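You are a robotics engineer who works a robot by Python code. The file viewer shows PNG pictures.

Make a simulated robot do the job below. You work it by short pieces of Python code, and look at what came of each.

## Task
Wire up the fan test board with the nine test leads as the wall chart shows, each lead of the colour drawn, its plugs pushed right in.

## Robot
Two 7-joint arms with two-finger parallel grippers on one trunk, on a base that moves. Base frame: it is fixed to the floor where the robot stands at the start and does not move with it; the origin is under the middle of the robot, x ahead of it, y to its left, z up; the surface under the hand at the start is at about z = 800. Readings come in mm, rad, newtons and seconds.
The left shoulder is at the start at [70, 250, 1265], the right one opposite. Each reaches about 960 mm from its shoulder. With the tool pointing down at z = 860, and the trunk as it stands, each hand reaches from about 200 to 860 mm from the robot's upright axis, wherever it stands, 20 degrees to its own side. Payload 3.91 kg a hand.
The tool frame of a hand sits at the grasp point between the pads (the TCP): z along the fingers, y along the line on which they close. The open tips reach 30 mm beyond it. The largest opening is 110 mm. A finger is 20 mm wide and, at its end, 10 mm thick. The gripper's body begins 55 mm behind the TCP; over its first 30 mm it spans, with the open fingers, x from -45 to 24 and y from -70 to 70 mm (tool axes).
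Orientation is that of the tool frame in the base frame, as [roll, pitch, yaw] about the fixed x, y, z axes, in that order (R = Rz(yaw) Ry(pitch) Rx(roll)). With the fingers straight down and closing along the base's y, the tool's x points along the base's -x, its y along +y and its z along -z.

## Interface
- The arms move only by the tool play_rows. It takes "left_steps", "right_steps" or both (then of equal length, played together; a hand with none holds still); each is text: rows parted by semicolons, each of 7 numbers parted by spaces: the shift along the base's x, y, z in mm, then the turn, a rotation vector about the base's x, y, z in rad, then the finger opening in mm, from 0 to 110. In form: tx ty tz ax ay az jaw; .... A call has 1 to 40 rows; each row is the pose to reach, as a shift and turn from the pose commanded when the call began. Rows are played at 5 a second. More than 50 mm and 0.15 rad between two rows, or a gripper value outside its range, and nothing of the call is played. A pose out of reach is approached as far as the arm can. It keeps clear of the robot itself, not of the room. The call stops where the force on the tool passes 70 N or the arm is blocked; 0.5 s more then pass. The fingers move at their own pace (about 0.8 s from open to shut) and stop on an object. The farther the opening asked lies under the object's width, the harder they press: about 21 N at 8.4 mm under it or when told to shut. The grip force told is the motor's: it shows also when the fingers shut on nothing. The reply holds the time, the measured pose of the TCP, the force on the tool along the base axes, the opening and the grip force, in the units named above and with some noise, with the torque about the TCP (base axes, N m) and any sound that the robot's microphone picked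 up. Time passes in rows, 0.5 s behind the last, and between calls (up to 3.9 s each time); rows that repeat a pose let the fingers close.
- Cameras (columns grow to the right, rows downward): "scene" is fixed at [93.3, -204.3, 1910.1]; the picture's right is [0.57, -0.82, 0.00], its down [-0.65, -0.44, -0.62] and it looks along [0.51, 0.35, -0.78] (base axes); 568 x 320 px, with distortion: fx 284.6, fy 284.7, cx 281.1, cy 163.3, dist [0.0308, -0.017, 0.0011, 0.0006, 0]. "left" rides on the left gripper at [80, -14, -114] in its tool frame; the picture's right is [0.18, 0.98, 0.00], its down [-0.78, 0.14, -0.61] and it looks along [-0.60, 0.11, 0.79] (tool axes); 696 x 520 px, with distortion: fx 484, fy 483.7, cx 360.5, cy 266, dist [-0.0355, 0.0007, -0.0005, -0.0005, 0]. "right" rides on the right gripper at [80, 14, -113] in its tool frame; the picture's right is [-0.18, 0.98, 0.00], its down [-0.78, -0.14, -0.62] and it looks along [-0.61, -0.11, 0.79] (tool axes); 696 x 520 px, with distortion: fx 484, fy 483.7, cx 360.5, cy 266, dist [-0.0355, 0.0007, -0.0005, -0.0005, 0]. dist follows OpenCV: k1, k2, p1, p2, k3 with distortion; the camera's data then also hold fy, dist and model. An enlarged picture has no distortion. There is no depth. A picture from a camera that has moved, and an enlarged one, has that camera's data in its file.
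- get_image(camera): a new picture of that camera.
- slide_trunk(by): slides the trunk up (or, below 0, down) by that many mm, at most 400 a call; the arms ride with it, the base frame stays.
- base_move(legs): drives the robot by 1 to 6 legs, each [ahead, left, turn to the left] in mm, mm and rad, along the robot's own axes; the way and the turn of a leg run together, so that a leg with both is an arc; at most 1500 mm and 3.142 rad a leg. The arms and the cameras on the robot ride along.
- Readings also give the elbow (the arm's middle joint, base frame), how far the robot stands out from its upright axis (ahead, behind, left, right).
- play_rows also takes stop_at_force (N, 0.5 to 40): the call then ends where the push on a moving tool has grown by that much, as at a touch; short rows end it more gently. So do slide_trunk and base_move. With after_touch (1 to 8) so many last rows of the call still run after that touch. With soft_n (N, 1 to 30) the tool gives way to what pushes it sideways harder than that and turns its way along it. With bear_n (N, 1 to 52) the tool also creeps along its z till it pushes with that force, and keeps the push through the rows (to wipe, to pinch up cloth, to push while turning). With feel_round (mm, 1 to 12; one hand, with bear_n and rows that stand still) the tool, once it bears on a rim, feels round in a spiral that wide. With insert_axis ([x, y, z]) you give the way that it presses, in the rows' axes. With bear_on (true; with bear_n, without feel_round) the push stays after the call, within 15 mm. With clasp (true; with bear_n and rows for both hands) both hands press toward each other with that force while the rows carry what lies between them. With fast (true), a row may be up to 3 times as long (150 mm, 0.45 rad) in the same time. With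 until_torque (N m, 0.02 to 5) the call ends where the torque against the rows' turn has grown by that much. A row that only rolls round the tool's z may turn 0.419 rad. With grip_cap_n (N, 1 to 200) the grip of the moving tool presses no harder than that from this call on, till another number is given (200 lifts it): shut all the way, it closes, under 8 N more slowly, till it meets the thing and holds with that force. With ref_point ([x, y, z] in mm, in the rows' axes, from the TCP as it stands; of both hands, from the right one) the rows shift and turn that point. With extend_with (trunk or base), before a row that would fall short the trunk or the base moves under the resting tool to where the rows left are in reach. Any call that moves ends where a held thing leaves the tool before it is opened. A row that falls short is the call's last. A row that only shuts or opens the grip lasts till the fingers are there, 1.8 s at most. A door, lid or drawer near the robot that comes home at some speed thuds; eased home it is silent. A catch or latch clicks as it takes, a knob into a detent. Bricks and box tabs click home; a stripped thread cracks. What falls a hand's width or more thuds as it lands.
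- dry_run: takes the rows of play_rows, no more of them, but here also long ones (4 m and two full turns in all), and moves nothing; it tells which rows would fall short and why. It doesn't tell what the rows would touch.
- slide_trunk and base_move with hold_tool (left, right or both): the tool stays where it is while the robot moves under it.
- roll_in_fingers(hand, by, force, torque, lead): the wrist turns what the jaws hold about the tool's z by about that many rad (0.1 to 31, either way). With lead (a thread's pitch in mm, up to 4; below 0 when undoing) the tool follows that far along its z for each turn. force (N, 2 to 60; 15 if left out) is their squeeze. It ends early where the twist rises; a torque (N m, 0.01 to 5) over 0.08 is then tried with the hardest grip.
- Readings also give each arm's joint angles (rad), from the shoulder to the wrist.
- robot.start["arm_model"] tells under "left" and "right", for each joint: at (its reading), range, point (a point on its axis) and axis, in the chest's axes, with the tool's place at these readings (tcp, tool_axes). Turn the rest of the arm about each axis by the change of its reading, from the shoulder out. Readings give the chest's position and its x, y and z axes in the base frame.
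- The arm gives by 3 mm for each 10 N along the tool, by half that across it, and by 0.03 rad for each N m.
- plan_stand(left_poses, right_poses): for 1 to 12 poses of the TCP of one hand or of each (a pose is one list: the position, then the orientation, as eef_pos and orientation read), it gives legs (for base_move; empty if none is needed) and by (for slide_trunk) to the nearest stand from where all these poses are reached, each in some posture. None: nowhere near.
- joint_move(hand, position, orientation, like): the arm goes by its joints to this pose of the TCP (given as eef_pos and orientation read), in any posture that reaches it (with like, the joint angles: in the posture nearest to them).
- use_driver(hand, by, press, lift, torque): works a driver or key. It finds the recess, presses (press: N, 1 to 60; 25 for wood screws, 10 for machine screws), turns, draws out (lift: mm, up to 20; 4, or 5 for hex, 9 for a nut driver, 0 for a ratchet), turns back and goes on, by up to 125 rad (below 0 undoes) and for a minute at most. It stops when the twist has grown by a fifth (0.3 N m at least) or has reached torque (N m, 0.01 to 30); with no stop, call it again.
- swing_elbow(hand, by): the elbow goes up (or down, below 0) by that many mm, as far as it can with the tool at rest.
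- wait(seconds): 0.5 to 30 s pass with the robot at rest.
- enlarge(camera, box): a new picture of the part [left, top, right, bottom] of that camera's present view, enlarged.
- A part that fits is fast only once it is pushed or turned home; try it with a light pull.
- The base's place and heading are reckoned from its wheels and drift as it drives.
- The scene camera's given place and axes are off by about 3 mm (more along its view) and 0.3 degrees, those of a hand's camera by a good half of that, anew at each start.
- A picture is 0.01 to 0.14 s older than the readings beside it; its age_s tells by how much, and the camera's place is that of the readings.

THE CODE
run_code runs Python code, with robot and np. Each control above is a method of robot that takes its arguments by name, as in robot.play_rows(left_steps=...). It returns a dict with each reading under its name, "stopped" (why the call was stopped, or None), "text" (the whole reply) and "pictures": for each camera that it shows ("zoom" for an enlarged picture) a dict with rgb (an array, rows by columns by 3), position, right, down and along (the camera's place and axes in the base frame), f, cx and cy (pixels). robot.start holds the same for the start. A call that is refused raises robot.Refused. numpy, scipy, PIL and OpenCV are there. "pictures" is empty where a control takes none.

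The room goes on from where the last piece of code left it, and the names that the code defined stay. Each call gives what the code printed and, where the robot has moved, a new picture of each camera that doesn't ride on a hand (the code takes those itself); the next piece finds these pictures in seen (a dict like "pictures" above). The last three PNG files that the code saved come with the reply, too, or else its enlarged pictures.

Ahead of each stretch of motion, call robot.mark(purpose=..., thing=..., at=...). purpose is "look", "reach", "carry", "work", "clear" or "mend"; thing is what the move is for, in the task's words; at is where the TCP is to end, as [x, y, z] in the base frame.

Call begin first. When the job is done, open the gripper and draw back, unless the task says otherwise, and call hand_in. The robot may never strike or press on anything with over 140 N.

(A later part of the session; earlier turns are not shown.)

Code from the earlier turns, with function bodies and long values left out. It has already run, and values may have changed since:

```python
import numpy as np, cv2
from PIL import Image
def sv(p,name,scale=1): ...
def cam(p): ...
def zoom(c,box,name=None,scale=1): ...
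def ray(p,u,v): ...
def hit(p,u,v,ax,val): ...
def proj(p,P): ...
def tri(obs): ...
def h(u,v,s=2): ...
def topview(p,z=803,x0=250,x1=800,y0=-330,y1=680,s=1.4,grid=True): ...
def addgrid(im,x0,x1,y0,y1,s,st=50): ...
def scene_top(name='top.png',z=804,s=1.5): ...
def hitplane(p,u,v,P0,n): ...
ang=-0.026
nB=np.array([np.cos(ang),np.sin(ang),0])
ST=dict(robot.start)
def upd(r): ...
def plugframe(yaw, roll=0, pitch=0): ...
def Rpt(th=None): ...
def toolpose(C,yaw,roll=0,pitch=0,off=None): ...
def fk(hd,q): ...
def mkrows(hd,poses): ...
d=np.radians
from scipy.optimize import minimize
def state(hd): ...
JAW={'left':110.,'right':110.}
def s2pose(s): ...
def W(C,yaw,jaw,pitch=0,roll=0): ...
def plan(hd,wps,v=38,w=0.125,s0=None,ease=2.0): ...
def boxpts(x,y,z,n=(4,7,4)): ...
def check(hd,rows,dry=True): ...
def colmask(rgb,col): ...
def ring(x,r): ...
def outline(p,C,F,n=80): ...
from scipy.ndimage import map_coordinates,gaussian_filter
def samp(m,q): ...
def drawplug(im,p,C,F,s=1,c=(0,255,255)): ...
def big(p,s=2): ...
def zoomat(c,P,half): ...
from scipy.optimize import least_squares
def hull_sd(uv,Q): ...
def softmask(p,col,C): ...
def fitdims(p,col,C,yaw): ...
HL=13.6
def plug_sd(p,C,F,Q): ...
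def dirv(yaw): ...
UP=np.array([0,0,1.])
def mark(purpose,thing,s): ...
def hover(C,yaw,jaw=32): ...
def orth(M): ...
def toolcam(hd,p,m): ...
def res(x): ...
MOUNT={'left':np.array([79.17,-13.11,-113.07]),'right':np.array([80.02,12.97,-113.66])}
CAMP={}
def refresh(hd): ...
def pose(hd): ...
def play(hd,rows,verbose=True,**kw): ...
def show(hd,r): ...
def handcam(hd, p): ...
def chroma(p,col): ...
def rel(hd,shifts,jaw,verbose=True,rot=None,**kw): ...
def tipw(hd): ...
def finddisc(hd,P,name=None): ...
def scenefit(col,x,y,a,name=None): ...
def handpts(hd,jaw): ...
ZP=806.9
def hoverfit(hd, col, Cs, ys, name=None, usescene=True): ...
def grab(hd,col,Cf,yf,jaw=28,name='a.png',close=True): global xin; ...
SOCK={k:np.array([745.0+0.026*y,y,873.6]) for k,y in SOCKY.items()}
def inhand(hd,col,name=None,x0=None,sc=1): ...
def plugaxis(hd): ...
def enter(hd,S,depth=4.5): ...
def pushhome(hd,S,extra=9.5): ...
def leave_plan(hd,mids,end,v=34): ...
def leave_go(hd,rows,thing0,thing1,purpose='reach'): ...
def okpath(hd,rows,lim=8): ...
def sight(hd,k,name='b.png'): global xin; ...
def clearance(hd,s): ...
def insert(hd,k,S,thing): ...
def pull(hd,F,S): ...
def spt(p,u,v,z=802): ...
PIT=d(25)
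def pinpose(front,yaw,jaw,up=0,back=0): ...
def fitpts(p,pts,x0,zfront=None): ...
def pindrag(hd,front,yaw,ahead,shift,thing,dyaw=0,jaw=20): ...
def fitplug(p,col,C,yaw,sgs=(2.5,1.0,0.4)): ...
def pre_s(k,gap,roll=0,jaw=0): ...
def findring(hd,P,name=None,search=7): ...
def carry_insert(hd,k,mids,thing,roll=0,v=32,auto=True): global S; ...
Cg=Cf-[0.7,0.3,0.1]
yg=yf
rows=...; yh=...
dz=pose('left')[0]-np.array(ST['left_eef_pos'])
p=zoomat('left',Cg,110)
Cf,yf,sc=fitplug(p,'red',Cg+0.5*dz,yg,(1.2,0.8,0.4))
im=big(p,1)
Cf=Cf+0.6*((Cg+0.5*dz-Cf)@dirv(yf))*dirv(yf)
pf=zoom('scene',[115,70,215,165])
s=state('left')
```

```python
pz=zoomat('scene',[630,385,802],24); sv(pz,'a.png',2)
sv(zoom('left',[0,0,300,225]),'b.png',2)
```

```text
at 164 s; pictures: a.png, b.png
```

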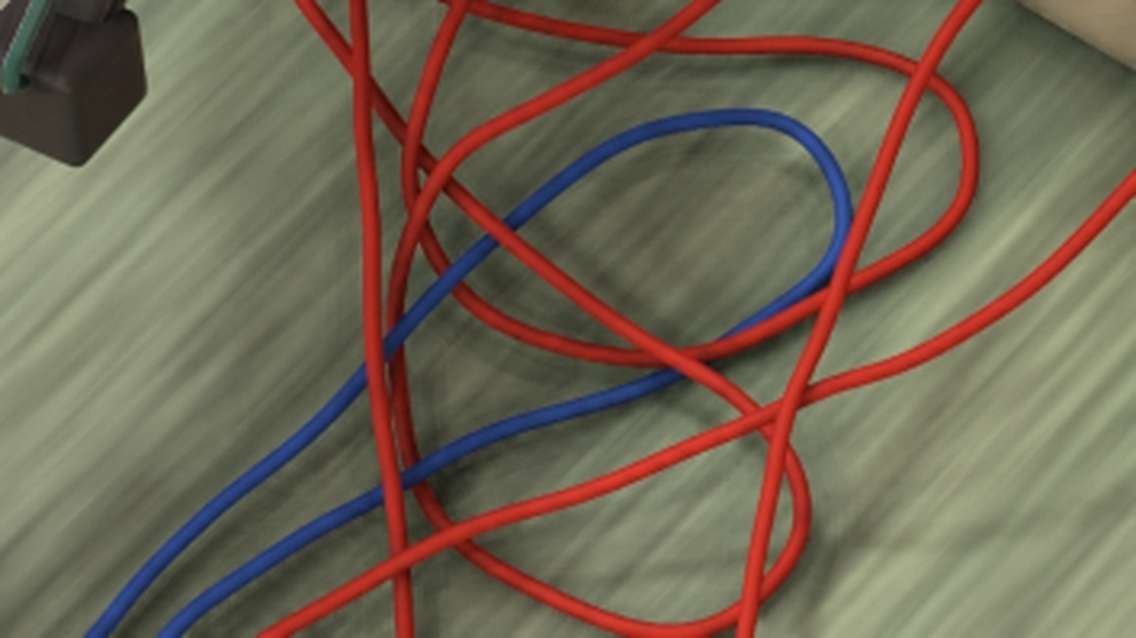

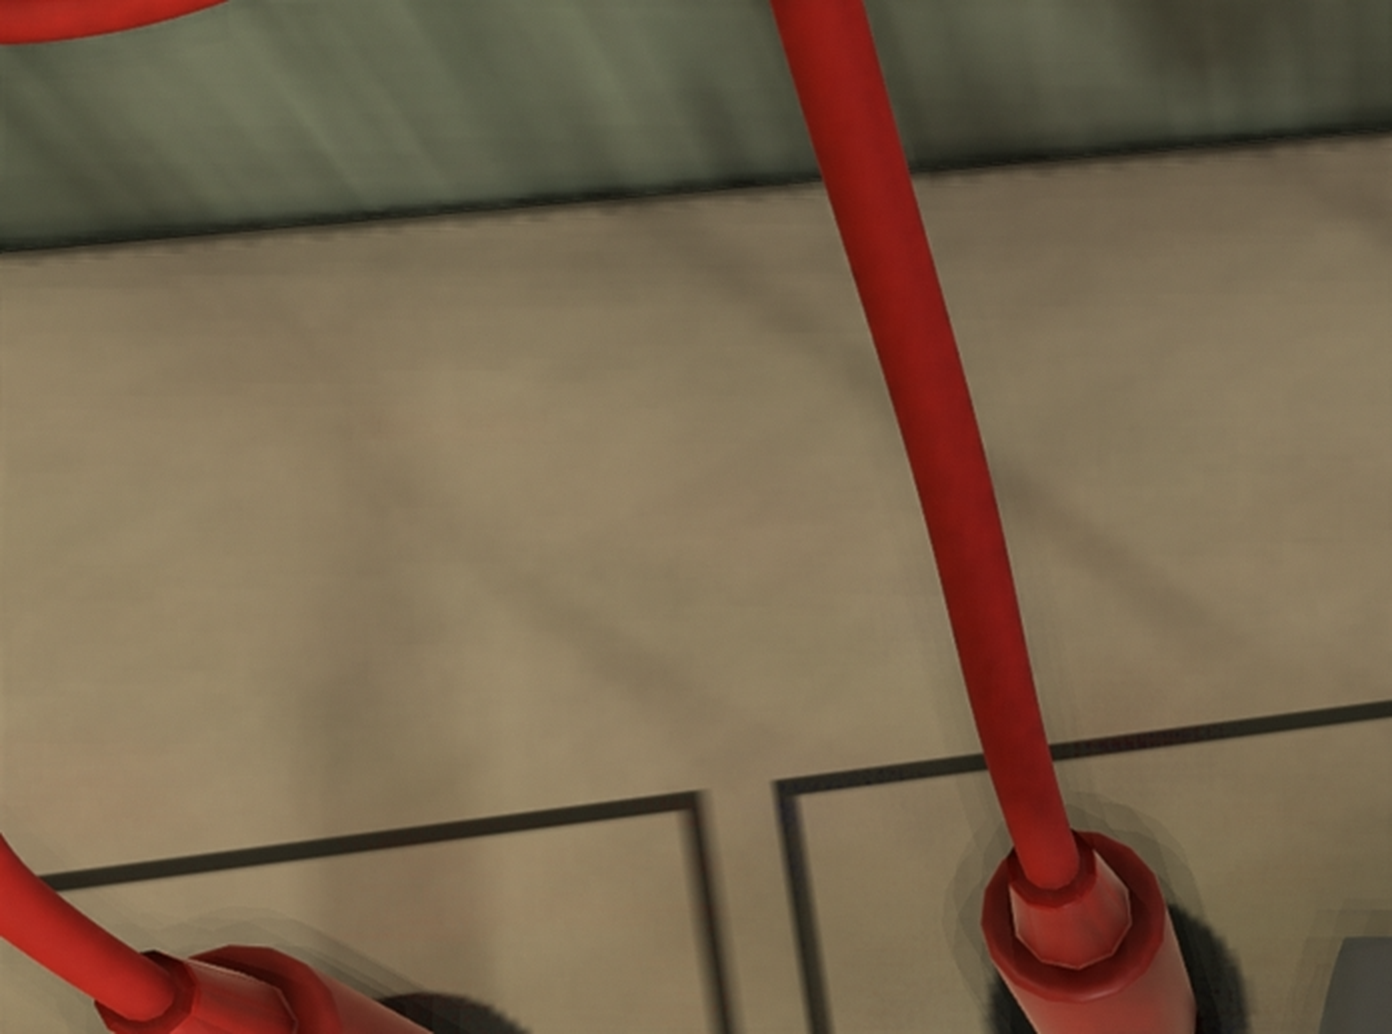

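```python
s=state('left'); tz=pose('left')[1].apply([0,0,1])
WAIT=W([440,470,950],d(-100),24,d(42))
seq=[W(s[:3]-24*tz,s[3],22,0,s[5]),W([610,465,920],d(-20),22,d(18),d(8)),WAIT,W([415,435,860],d(-170),20,d(30)),W([402,433,803],d(-198),20,PIT),W([390,405,803],d(-198),20,PIT),W([415,398,805],d(-198),28),W([340,380,860],d(-170),0),W([330,200,880],d(-120),0),W([370,-150,880],d(-90),0),W([560,-100,880],d(-40),0),pre_s('COM',0)]
check('left',np.array(seq))
seq=[W(s[:3]-24*tz,s[3],22,0,s[5]),W([610,465,920],d(20),22,d(18),d(8)),W([440,470,950],d(100),24,d(42)),W([402,433,803],d(162),20,PIT),W([415,398,805],d(162),28)]
check('left',np.array(seq))
za=zoom('right',[130,170,260,270],'a.png',2); zb=zoom('right',[470,120,600,220],'b.png',2)
```

```text
rows 12 min clearance 16 bulb at row 0 left hand would fall short: row 5, 6, 7, 8 (row 5: joint 6, 7 at its end (1 is at the shoulder); short by 3.0 mm and 0.332 rad; another posture of the arm reaches the last pose; with extend_with the robot looks for a place from which the rows are in reach)
rows 5 min clearance 16 bulb at row 0 left hand would fall short: row 4, 5 (row 4: joint 6, 7 at its end (1 is at the shoulder); short by 33.0 mm and 0.262 rad; another posture of the arm reaches the last pose; with extend_with the robot looks for a place from which the rows are in reach)
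at 164 s; pictures: scene, a.png, b.png
```

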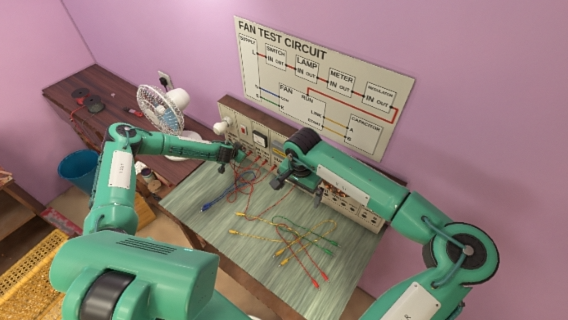

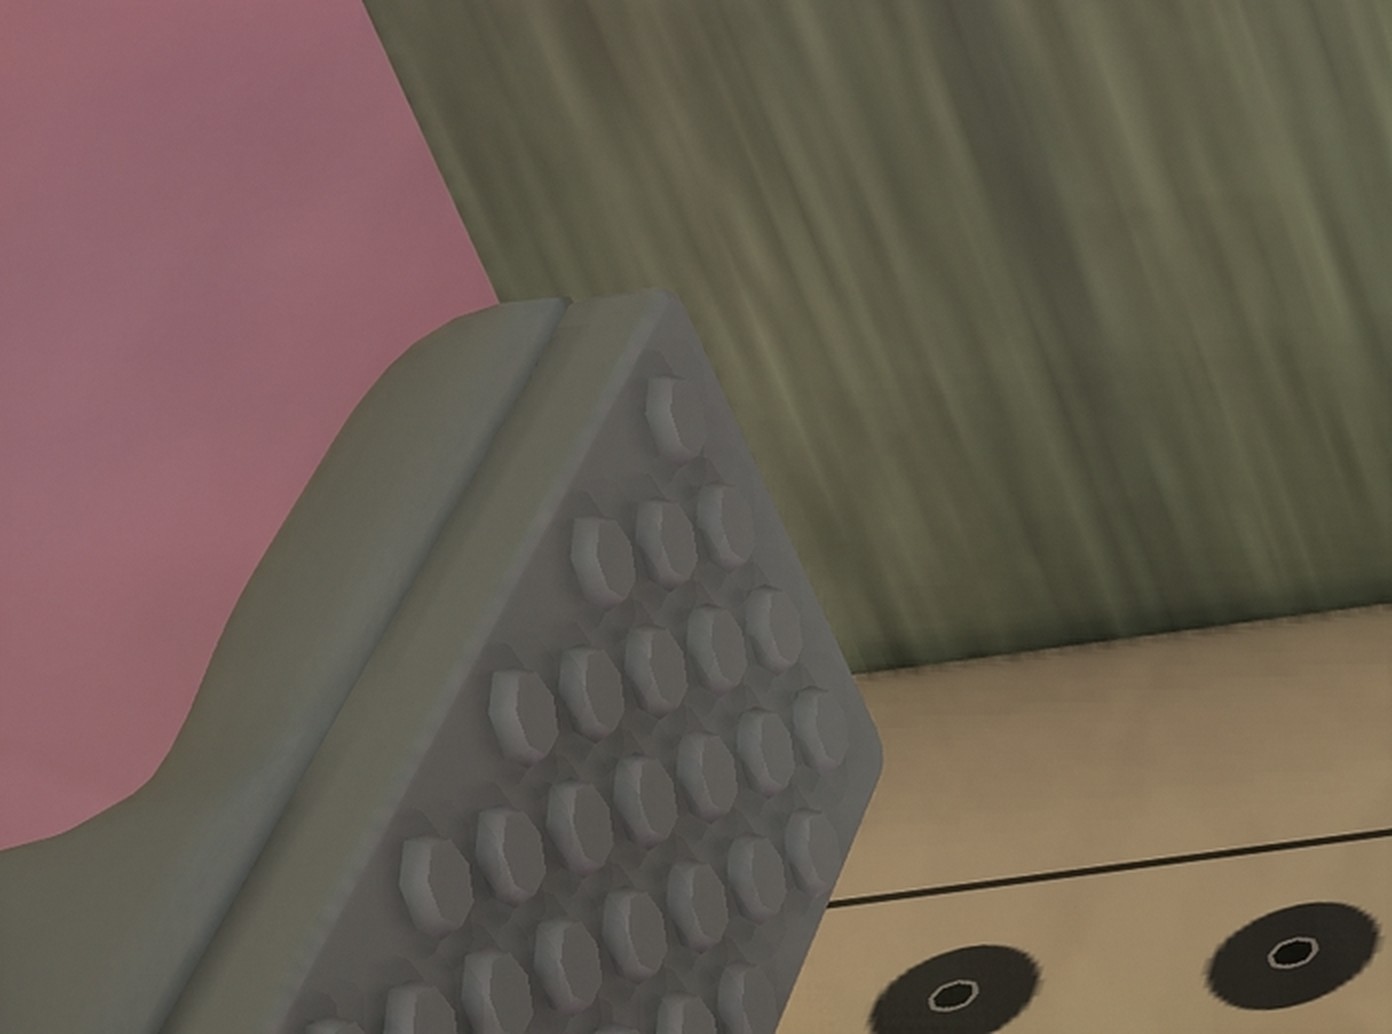

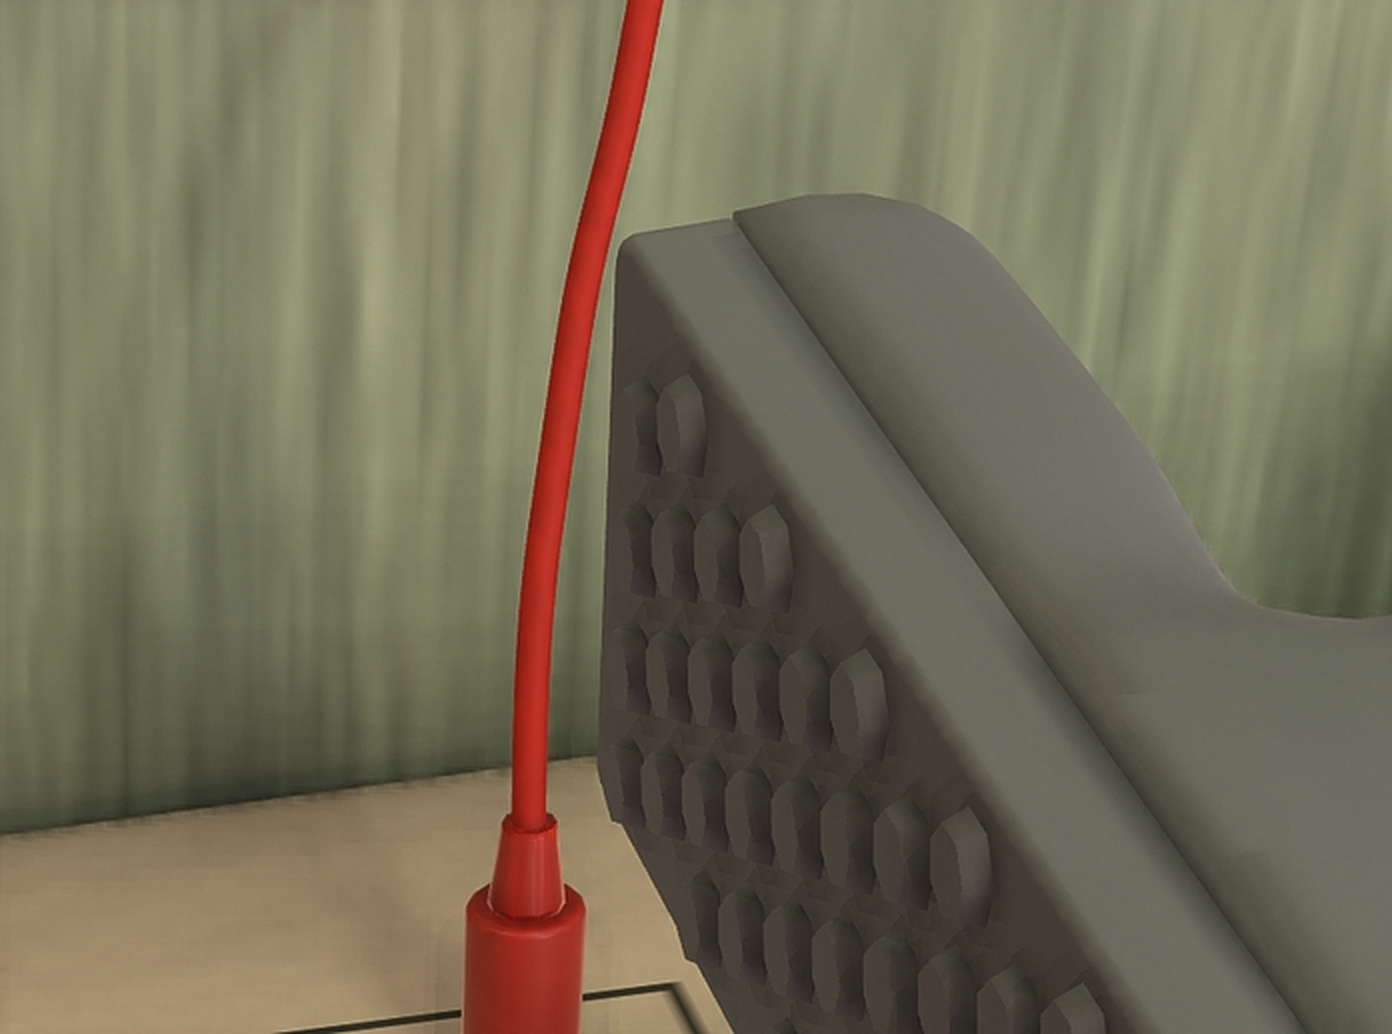

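```python
obs=[(za,671,287,10,-1),(za,885,762,-10,-1),(zb,620,235,10,1),(zb,597,782,-10,1)]
def res(x):
    o=[]
    for p,u,v,xx,sy in obs:
        q=toolcam('right',p,x[:3]); o+=list((proj(q,[xx*0.97,sy*(55+0.55),30])[0]-h(u,v))/p['f']*160)
    return np.r_[o,(x[:3]-[80,14,-113])*0.05]
r=least_squares(res,[80,14,-113]); print(r.x,r.fun); MOUNT['right']=r.x; refresh('right'); print(state('right'),pose('right')[0]-np.array(ST['right_eef_pos']))
for nm,seq in dict(G=[W([580,-100,900],d(-60),28,d(10)),W([604,-116,805],d(-86),28),pre_s('FE',-13),pre_s('SE',-13)],
  E=[W([480,-100,900],d(-60),28,d(10)),W([427,-130,805],d(-112),28),pre_s('RO',-13)],
  Y=[W([520,100,900],d(40),28,d(10)),W([488,288,805],d(110),28),W([411,256,805],d(110),28),pre_s('B',-13)],
  Z=[W([520,50,900],d(60),28,d(10)),W([446,47,805],d(161),28),W([428,9,805],d(163),28),pre_s('B',-13)]).items():
    print(nm); check('right',np.array(seq))
sv(zoomat('scene',[540,40,802],32),'a.png',2); sv(zoom('right',[270,0,530,130]),'b.png',2)
```

```text
[  80.39   14.91 -112.52] [-0.01  0.12  0.05  0.09 -0.09 -0.11  0.07 -0.1   0.02  0.05  0.02]
[ 498.22   11.09 1187.23   -0.      0.79   -0.01  110.  ] [0.33 0.3  1.01]
G
rows 4 min clearance 15 stator at row 2 right hand would fall short: row 4 (row 4: joint 2 at its end (1 is at the shoulder); short by 10.0 mm and 0.0 rad; the last pose is in reach with the trunk moved by -150.0 mm; with extend_with the robot looks for a place from which the rows are in reach)
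E
rows 3 min clearance 17 row at row 2 every row is in reach
Y
rows 4 min clearance 12 row at row 3 every row is in reach
Z
rows 4 min clearance 12 row at row 3 right hand would fall short: row 2, 3, 4 (row 2: joint 3, 5 at its end (1 is at the shoulder); short by 67.0 mm and 1.117 rad; another posture of the arm reaches the last pose; with extend_with the robot looks for a place from which the rows are in reach)
at 164 s; pictures: scene, a.png, b.png
```

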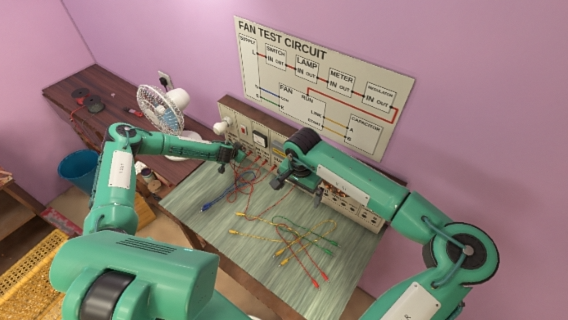

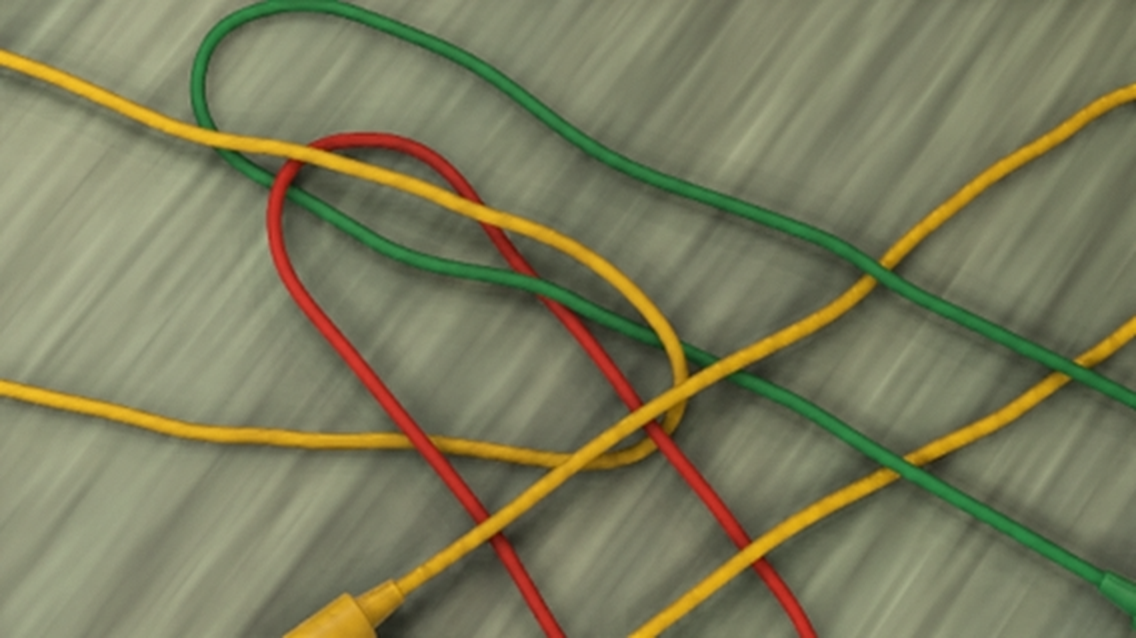

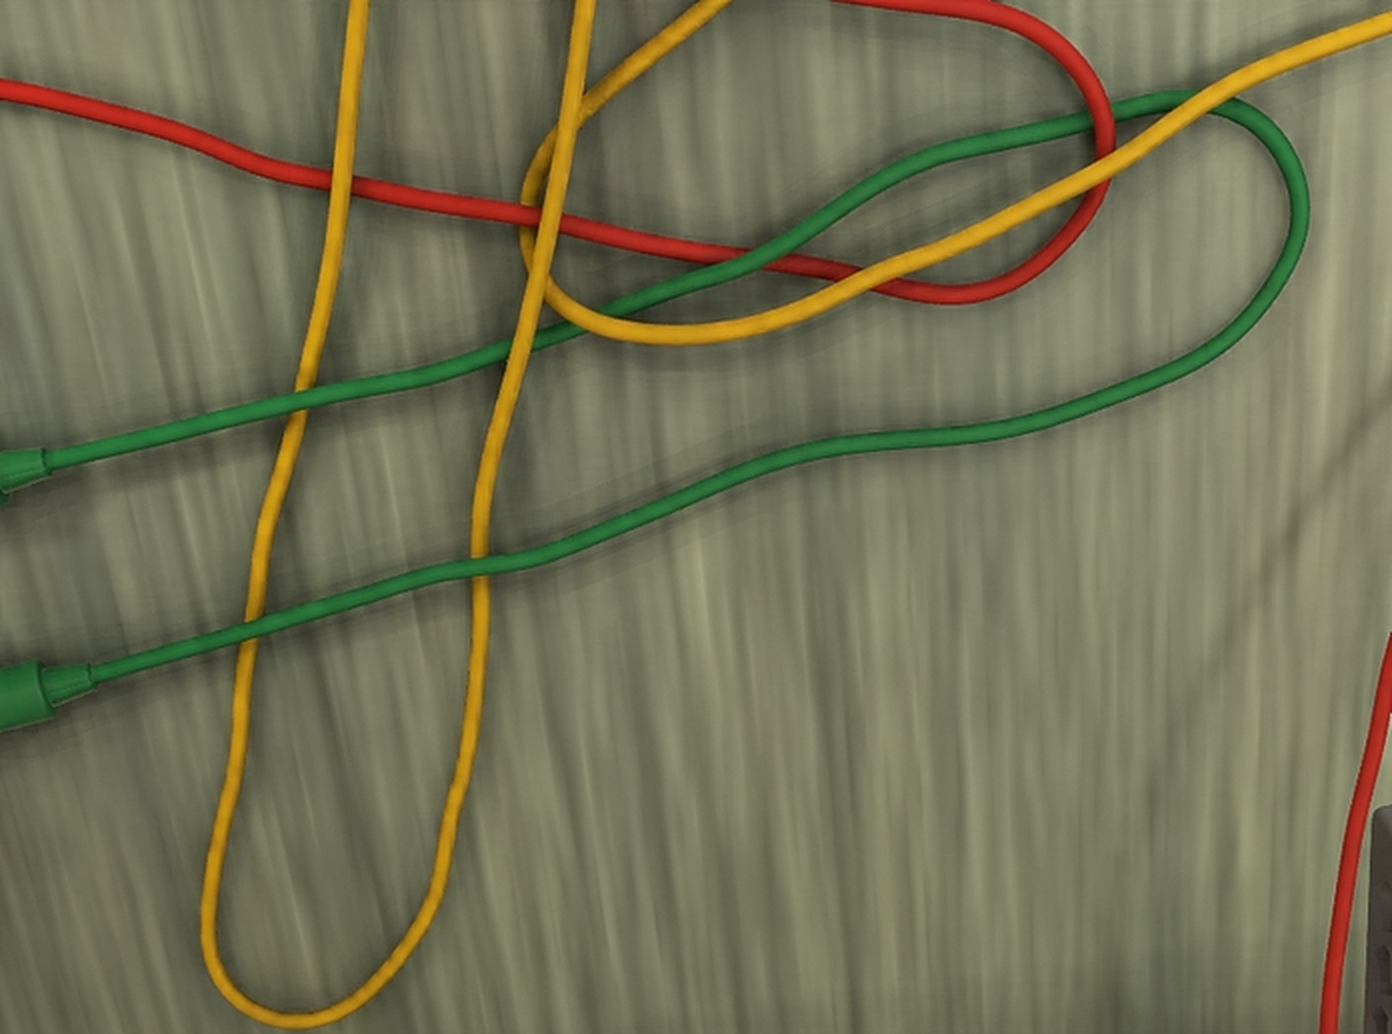

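```python
def ik_all(hd,s,n=60,seed=0):
    p,R,_=s2pose(s); rg=np.array(robot.start['arm_model'][hd]['range']); rs=np.random.RandomState(seed); out=[]
    for i in range(n):
        q=rg[:,0]+rs.rand(7)*(rg[:,1]-rg[:,0])
        for it in range(60):
            pp,RR_,pts,axs=fk(hd,q); e=np.r_[(p-pp)/300,(R*RR_.inv()).as_rotvec()]
            if np.linalg.norm(e)<1e-3: break
            J=np.r_[np.cross(axs,pp-pts).T/300,axs.T]; dq=J.T@np.linalg.solve(J@J.T+1e-3*np.eye(6),e); dq*=min(1,0.5/np.abs(dq).max())
            q=np.clip(q+dq,rg[:,0],rg[:,1])
        if np.linalg.norm(e)<1e-3: out.append(np.r_[q,pts[3],np.minimum(q-rg[:,0],rg[:,1]-q).min()])
    return np.array(sorted(out,key=lambda x:-x[-1]))
for hd,nm,s_ in(('right','Z',W([446,47,805],d(161),28)),('left','Z',W([446,47,805],d(161),28)),('right','G',W([604,-116,805],d(-86),28)),('right','E',W([427,-130,805],d(-112),28)),('right','Y',W([488,288,805],d(110),28)),('right','A',pre_s('A',-13)),('right','FE',pre_s('FE',-13))):
    o=ik_all(hd,s_,30); print(hd,nm)
    for sg in(1,-1):
        if len(o): print(o[o[:,5]*sg>0][:2])
print(ST['right_joint angles'])
```

```text
right Z
[[   1.15    0.2    -1.74    1.25   -1.11    1.38    1.25  430.58 -308.58 1097.85    0.6 ]
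 [   1.36    0.12   -2.1     1.25   -0.75    1.19    1.1   458.91 -280.79 1169.12    0.46]]
[[   1.15    0.2    -1.74    1.25    2.03   -1.38   -1.89  430.73 -308.52 1098.14    0.6 ]
 [   0.59    0.01   -0.77    1.25    1.16   -2.01   -1.87  306.74 -241.07  940.73    0.  ]]
left Z
[[   1.45    0.04   -2.28    1.24   -0.87    1.46    0.62  467.25  252.35 1201.85    0.29]
 [   1.49    0.01   -2.35    1.24   -0.8     1.42    0.58  469.04  239.67 1215.5     0.21]]
[[   1.32    0.13   -2.03    1.24    2.04   -1.6    -2.43  455.52  284.07 1155.26    0.41]
 [   1.2     0.17   -1.83    1.24    1.87   -1.72   -2.38  440.09  300.07 1115.48    0.29]]
right G
[[   1.47   -0.07   -2.36    1.15   -1.64    1.55   -0.35  465.82 -208.09 1210.63    0.21]
 [   1.52   -0.13   -2.48    1.15   -1.52    1.47   -0.35  465.18 -187.35 1229.18    0.09]]
[[   1.13    0.1    -1.72    1.15    0.86   -1.93    2.64  431.89 -271.87 1091.89    0.08]
 [   0.44   -0.4    -0.2     1.15   -1.05   -1.83    1.68  245.44  -90.18  941.18    0.  ]]
right E
[[   1.57   -0.03   -2.46    1.57   -1.28    1.43    0.26  470.52 -224.14 1248.53    0.11]
 [   1.18    0.24   -1.89    1.57   -1.76    1.94    0.28  432.83 -325.29 1109.87    0.07]]
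[[   1.5     0.05   -2.34    1.57    1.75   -1.55   -2.85  469.28 -254.31 1221.09    0.15]
 [   1.19    0.23   -1.9     1.57    1.39   -1.93   -2.86  433.97 -324.47 1112.16    0.08]]
right Y
[[   0.87   -0.12   -1.36    1.07   -1.67    0.96    2.13  375.86 -183.04 1013.32    0.28]
 [   1.3    -0.19   -2.09    1.07   -0.69    0.53    1.87  444.26 -159.14 1150.62    0.22]]
[[   0.84   -0.13   -1.3     1.07    1.42   -0.99   -1.02  367.84 -180.18 1004.64    0.27]
 [   1.5    -0.36   -2.5     1.07   -2.86   -0.47   -1.85  439.65  -98.69 1222.48    0.  ]]
right A
[[   0.92    0.58   -1.27    1.62   -2.82    1.13   -1.96  347.74 -455.09 1060.08    0.04]
 [   1.75    0.31   -2.53    1.62   -2.62    0.75   -0.99  451.86 -363.15 1315.89    0.04]]
[[   0.84    0.56   -1.15    1.63    0.28   -1.16    1.1   335.27 -446.83 1036.79    0.85]
 [   1.24    0.61   -1.72    1.63    0.43   -1.03    1.48  391.24 -461.57 1149.9     0.85]]
right FE
[[   1.64    0.01   -2.35    1.4    -2.37    0.89   -1.13  471.41 -241.03 1275.7     0.22]
 [   1.15    0.22   -1.6     1.4    -2.75    1.21   -1.67  431.46 -317.96 1103.41    0.11]]
[[   1.26    0.21   -1.75    1.4     0.47   -1.17    1.57  445.84 -314.19 1138.49    0.61]
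 [   0.75    0.11   -1.      1.4     0.02   -1.3     1.01  352.15 -276.54  980.36    0.51]]
[1.95, 0.314, -1.635, 1.772, -1.21, 1.555, -1.698]
at 164 s; pictures: none, as the robot has not moved
```

```python
def play2(rl,rr):
    n=max(len(rl),len(rr)); rl=list(rl)+[rl[-1]]*(n-len(rl)); rr=list(rr)+[rr[-1]]*(n-len(rr))
    kw=dict(left_steps=mkrows('left',[s2pose(s) for s in rl]),right_steps=mkrows('right',[s2pose(s) for s in rr]))
    t=robot.dry_run(**kw)['text']; print(n,t)
    if 'every row' not in t: return None
    r=upd(robot.play_rows(**kw)); JAW['left']=rl[-1][6]; JAW['right']=rr[-1][6]; refresh('left');refresh('right'); show('left',r); show('right',r); return r
Cn,yn=scenefit('green',601,-118,-86); Cn=Cn+[-2,1.5,0]
refresh('right'); s=state('left'); tz=pose('left')[1].apply([0,0,1]); so=s.copy(); so[6]=21
rl=plan('left',[W(s[:3]-24*tz,s[3],21,0,s[5]),W([630,468,905],d(15),26,0,d(10)),W([500,460,915],d(70),32)],s0=so,v=30)
rr=plan('right',[W([575,-75,950],d(-62),50,d(11)),hover(Cn,yn)])
c1,t1=check('left',rl); c2,t2=check('right',rr)
check('right',np.array([rr[8],rr[-1],W(Cn,yn,0),W([640,-40,920],d(-45),0),W([660,120,940],d(0),0,0,d(12)),pre_s('SE',19,25),pre_s('SE',-22,25)]))
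if c1>8 and c2>8 and 'every' in t1 and 'every' in t2:
    mark('clear','fourth red lead plug in SWITCH IN',rl[-1]); rel('left',[np.zeros(3)],21,verbose=False)
    mark('reach','green lead plug',rr[-1]); r=play2(rl,rr)
    Cf,yf=hoverfit('right','green',Cn,yn,'b.png'); sv(CAMP['right'][2],'c.png',1)
    p0,R0_=pose('right'); w=ST['right_width']; zf=zoom('right',[265,125,455,265]); im=big(zf,1)
    for sy in(-1,1):
        X=np.array([[9.7,sy*(w/2+.55),-10],[9.7,sy*(w/2+.55),30],[-9.7,sy*(w/2+.55),30]]); cv2.polylines(im,[np.round(proj(zf,R0_.apply(X)+p0)*16).astype('int32')],False,(0,255,255),1,cv2.LINE_AA,4)
    Image.fromarray(im).save('a.png')
```

```text
plug [ 605.7  -116.67  806.8 ] -85.9 (0.14, -0.08)
rows 14 min clearance 16 bulb at row 1 every row is in reach
rows 16 min clearance 39 shaft at row 13 every row is in reach
rows 7 min clearance 14 row at row 6 every row is in reach
16 every row is in reach
left t 170.3 C [501.11 461.18 915.17] ypr [69.94 -0.1   0.26] w 30.9 grip 0.1 F [0.6, 0.2, 0.3] cam-read [-0.37  0.06  0.54] stop None q [ 1.42  1.11 -1.96  2.08  0.66 -1.71  2.36] elb [ 262.  599. 1228.]
right t 170.3 C [ 598.99 -103.43  842.03] ypr [-85.92  -0.18  -0.23] w 32.1 grip 0.1 F [-0.1, 0.0, -0.2] cam-read [-1.16 -0.1   1.77] stop None q [ 1.49 -0.02 -2.24  1.23 -1.7   1.66 -0.33] elb [ 466. -227. 1220.]
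hover fit [ 603.17 -108.64  807.99] -87.4 (0.34, -1.2) scene along diff 6.6 lateral -0.4
at 170 s; pictures: scene, b.png, c.png, a.png
```

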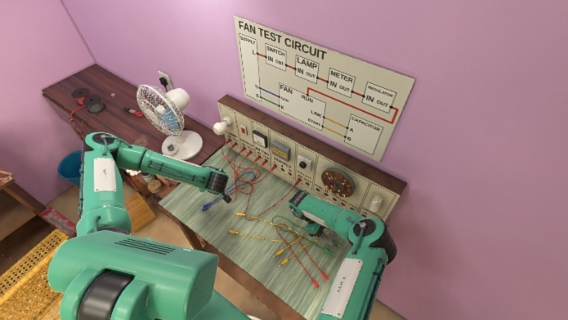

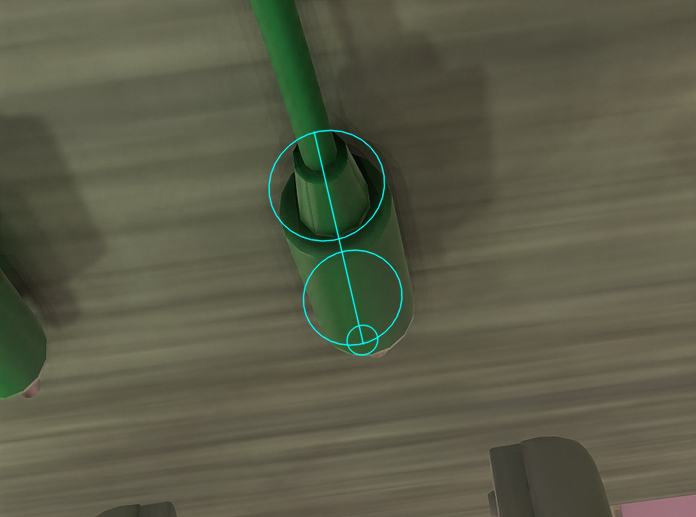

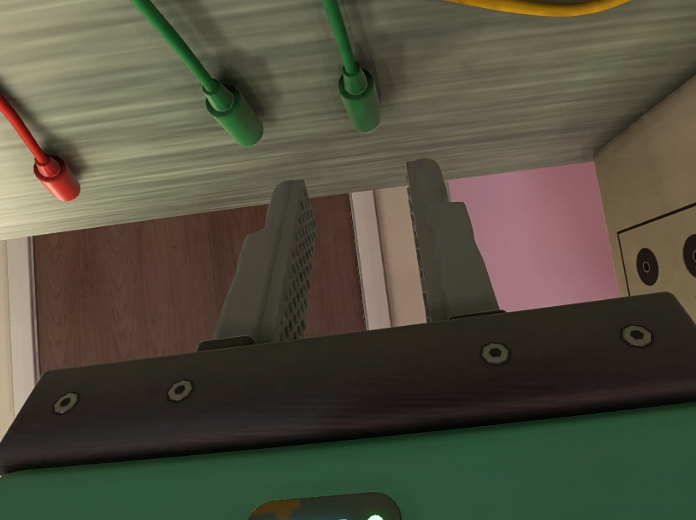

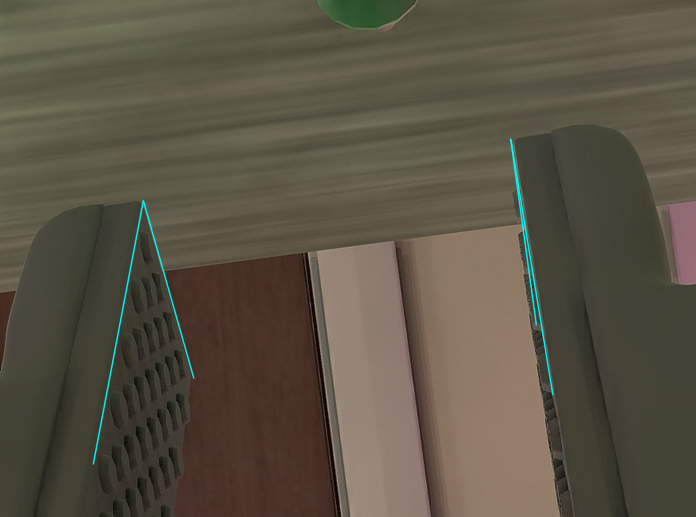

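```python
def edgefit(p,C,yaw,rng=5):
    C=np.array(C,float); I=np.log(np.asarray(p['rgb']).astype(float)+12); pxmm=p['f']/((C-p['position'])@p['along'])
    a=np.linspace(0,2*np.pi,72,endpoint=False); cs=np.c_[0*a,np.cos(a),np.sin(a)]; sn=np.sin(a)
    v=plugframe(yaw).inv().apply(p['position']-C); side=np.cross([1,0,0],v); side/=np.linalg.norm(side); vv=np.array([0,v[1],v[2]]); vv/=np.linalg.norm(vv); up=cs@vv
    xs=np.linspace(-HL+1,HL-1,14)
    X=np.r_[(cs*5.88+[HL,0,0])[up>0],(cs*5.9+[-HL,0,0])[(up<0.1)&(up>-0.8)],(cs*3.8+[-HL,0,0])[up>0],[side*5.9+[x,0,0] for x in xs],[-side*5.9+[x,0,0] for x in xs]]
    N=np.r_[cs[up>0],cs[(up<0.1)&(up>-0.8)],cs[up>0],[side]*14,[-side]*14]
    dv=dirv(yaw); lv=dirv(yaw+np.pi/2); x=np.zeros(3)
    for sg,e in((0.3,0.4),(0.12,0.18)):
        G=[gaussian_filter(I[...,i],max(0.8,sg*pxmm)) for i in range(3)]
        def cost(x):
            F=plugframe(yaw+d(x[2])); CC=C+x[0]*dv+x[1]*lv; A=proj(p,F.apply(X+e*N)+CC);B=proj(p,F.apply(X-e*N)+CC)
            g=np.sqrt(sum((samp(gi,A)-samp(gi,B))**2 for gi in G)); return -np.sqrt(g+0.01).mean()*80+0.5*((x/np.array([4,4,1.5]))**2).sum()
        if sg>0.2: x=min([np.array([u,w,0]) for u in np.arange(-rng-1,rng+1.1,1.0) for w in np.arange(-rng,rng+.1,0.5)],key=cost)
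        r=minimize(cost,x,method='Nelder-Mead',options=dict(initial_simplex=np.r_[[x],x+np.diag([.6,.3,.6])],xatol=0.02,fatol=0.005)); x=r.x
    return C+x[0]*dv+x[1]*lv,yaw+d(x[2]),round(r.fun,1)
def hoverfit(hd,col,Cs,ys,name=None,usescene=True):
    dz=(pose(hd)[0]-np.array(ST[hd+'_eef_pos']))
    p=zoomat(hd,Cs,110); zc=ZP+0.5*(dz[2]+(0.4 if hd=='left' else -0.5))
    Cf,yf,sc=edgefit(p,[Cs[0]+0.5*dz[0],Cs[1]+0.5*dz[1],zc],ys)
    al=(Cs+0.5*dz-Cf)@dirv(yf)
    print('hover fit',Cf,round(np.degrees(yf),1),sc,'scene along diff %.1f lateral %.1f'%(al,(Cs+0.5*dz-Cf)@dirv(yf+np.pi/2)))
    if name:
        im=big(p,1); drawplug(im,p,Cf,plugframe(yf),1); Image.fromarray(im).save(name)
    if usescene and abs(al)<6: Cf=Cf+0.5*al*dirv(yf)
    return Cf,yf
Cf,yf=hoverfit('right','green',Cn,yn,'b.png')
```

```text
hover fit [ 604.11 -113.42  807.54] -85.7 -54.7 scene along diff 1.7 lateral -1.1
at 170 s; pictures: b.png
```

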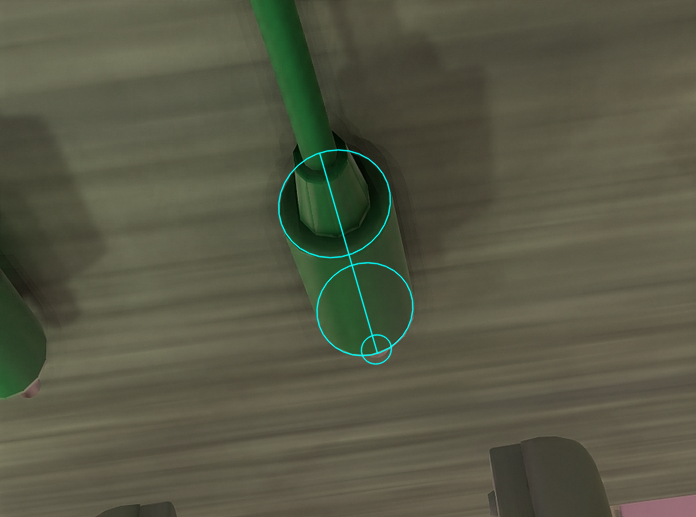

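```python
mark('reach','green lead plug',W(Cf,yf,0)); r=grab('right','green',Cf,yf)
s=state('right')
mids=[W(s[:3]+[2,2,30],d(-83),0),W([640,-50,915],d(-45),0),W([655,110,945],d(-5),0,0,d(12)),W([678,225,888],d(0),0,0,d(24))]
check('right',plan('right',mids+[pre_s('SE',19,25)],v=32))
```

```text
touch: C [ 604.86 -113.28  807.6 ] read z 805.0 F [0.2, -0.7, 0.1] stopped in row 12 (r
grip 10.7 20.9 [0.8, 0.2, -0.5]
in hand: centre [-1.28  0.28  1.14] yaw,pitch [0.45 0.92] tip [25.31  0.49  0.72] score -51.1
rows 20 min clearance 33 shaft at row 4 every row is in reach
at 174 s; pictures: scene, a.png
```

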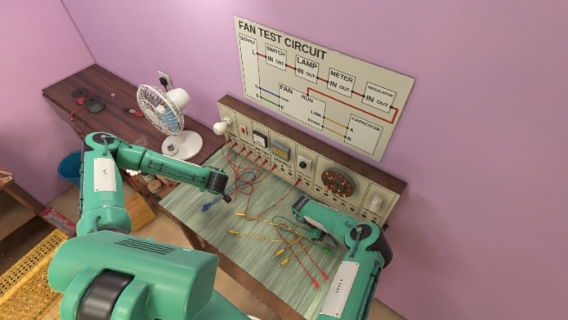

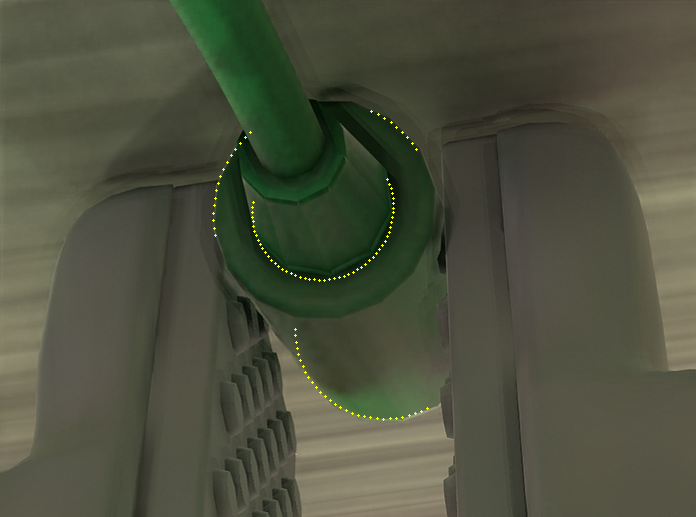

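```python
ok=carry_insert('right','SE',mids,'green lead plug into SUPPLY E',roll=25,auto=False)
scene_top()
```

```text
rows 20 min clearance 33 shaft at row 4 every row is in reach
right t 178.4 C [705.21 239.39 872.54] ypr [-1.52  0.12 25.  ] w 10.5 grip 20.5 F [0.1, -0.3, -1.0] cam-read [-0.8  -2.52  0.63] stop None q [ 1.42 -0.27 -2.15  1.03 -2.52  0.76 -0.9 ] elb [ 446. -128. 1203.]
in hand: centre [-4.44  0.01  1.05] yaw,pitch [-1.48  1.95] tip [22.13 -0.68  0.14] score -37.1
SE [751.22 239.06 876.5 ] score [ 0.  20.8] gap 23.9 lat [0.04 1.55 4.16]
NOT INSERTED
at 179 s; pictures: scene, ab.png, c.png, top.png
```

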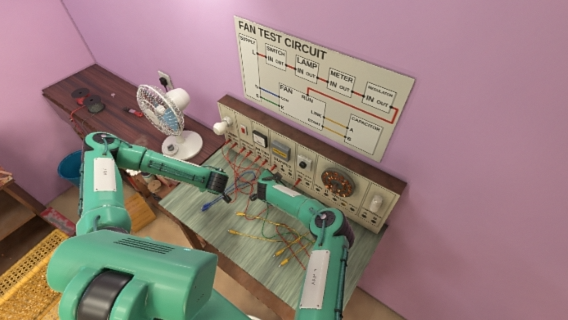

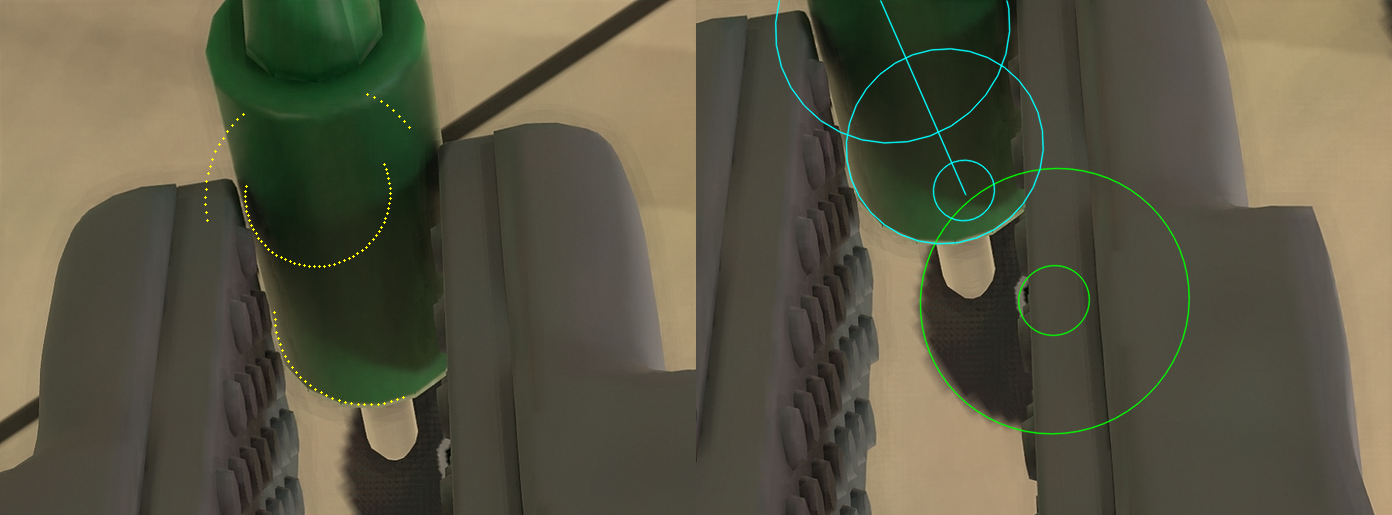

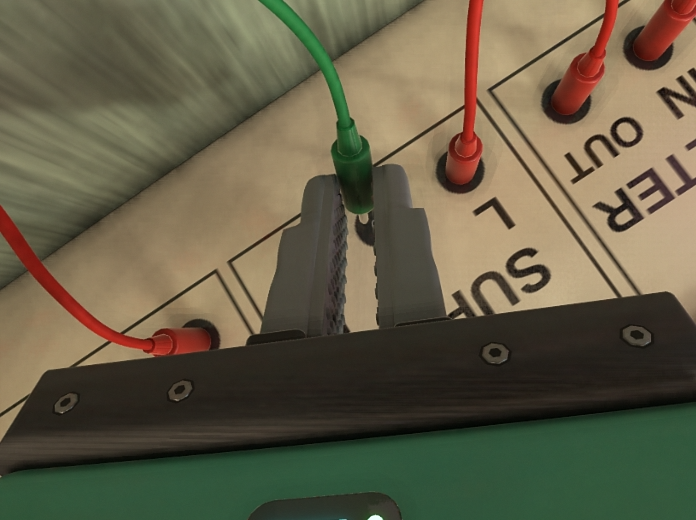

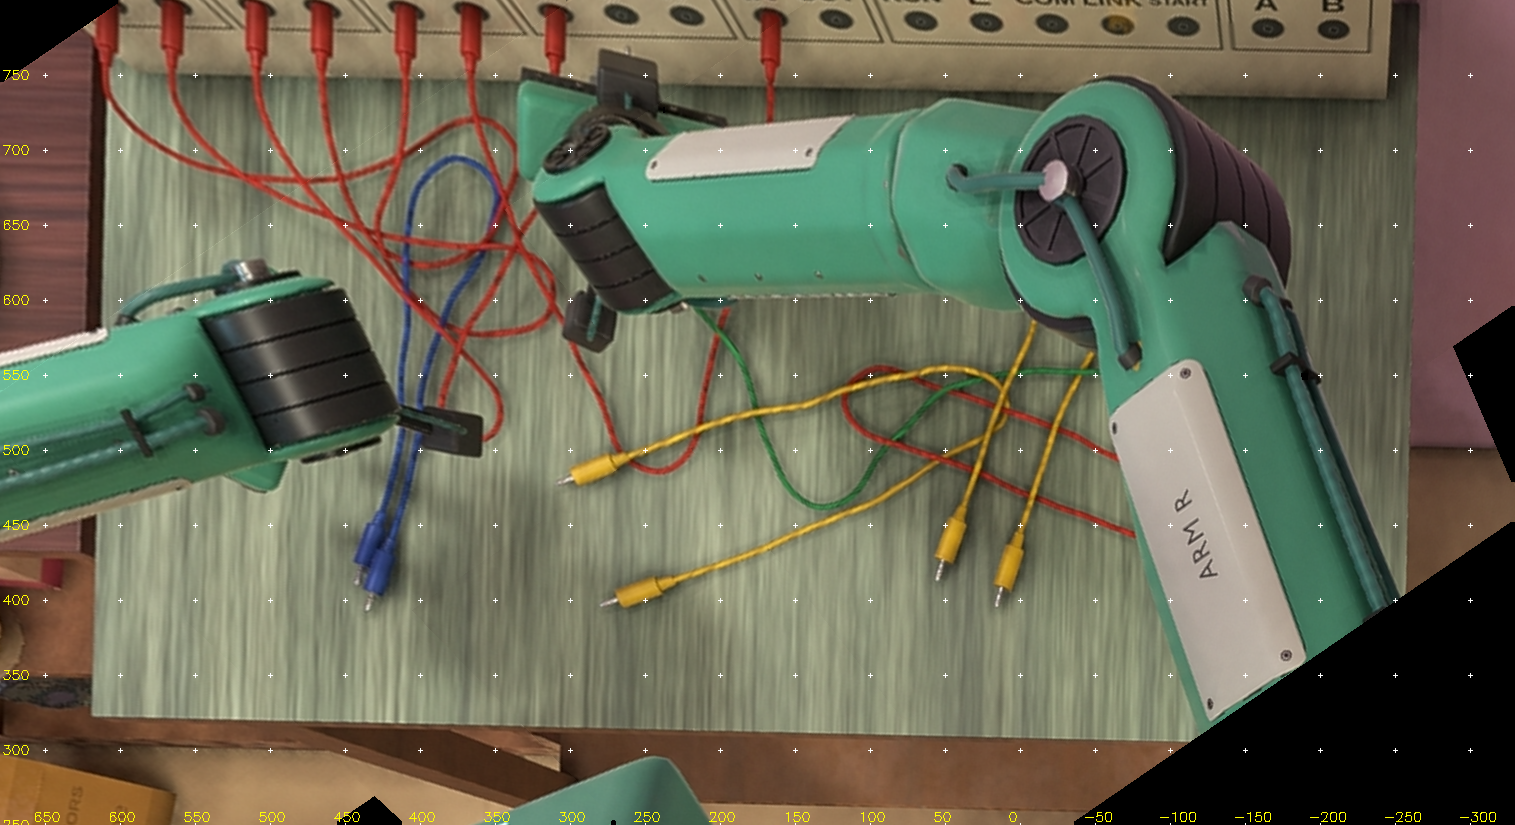

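```python
pw=zoom('right',[280,105,440,235]); sv(pw,'a.png',2); print(pw['f'])
```

```text
1914.1
at 179 s; pictures: a.png
```

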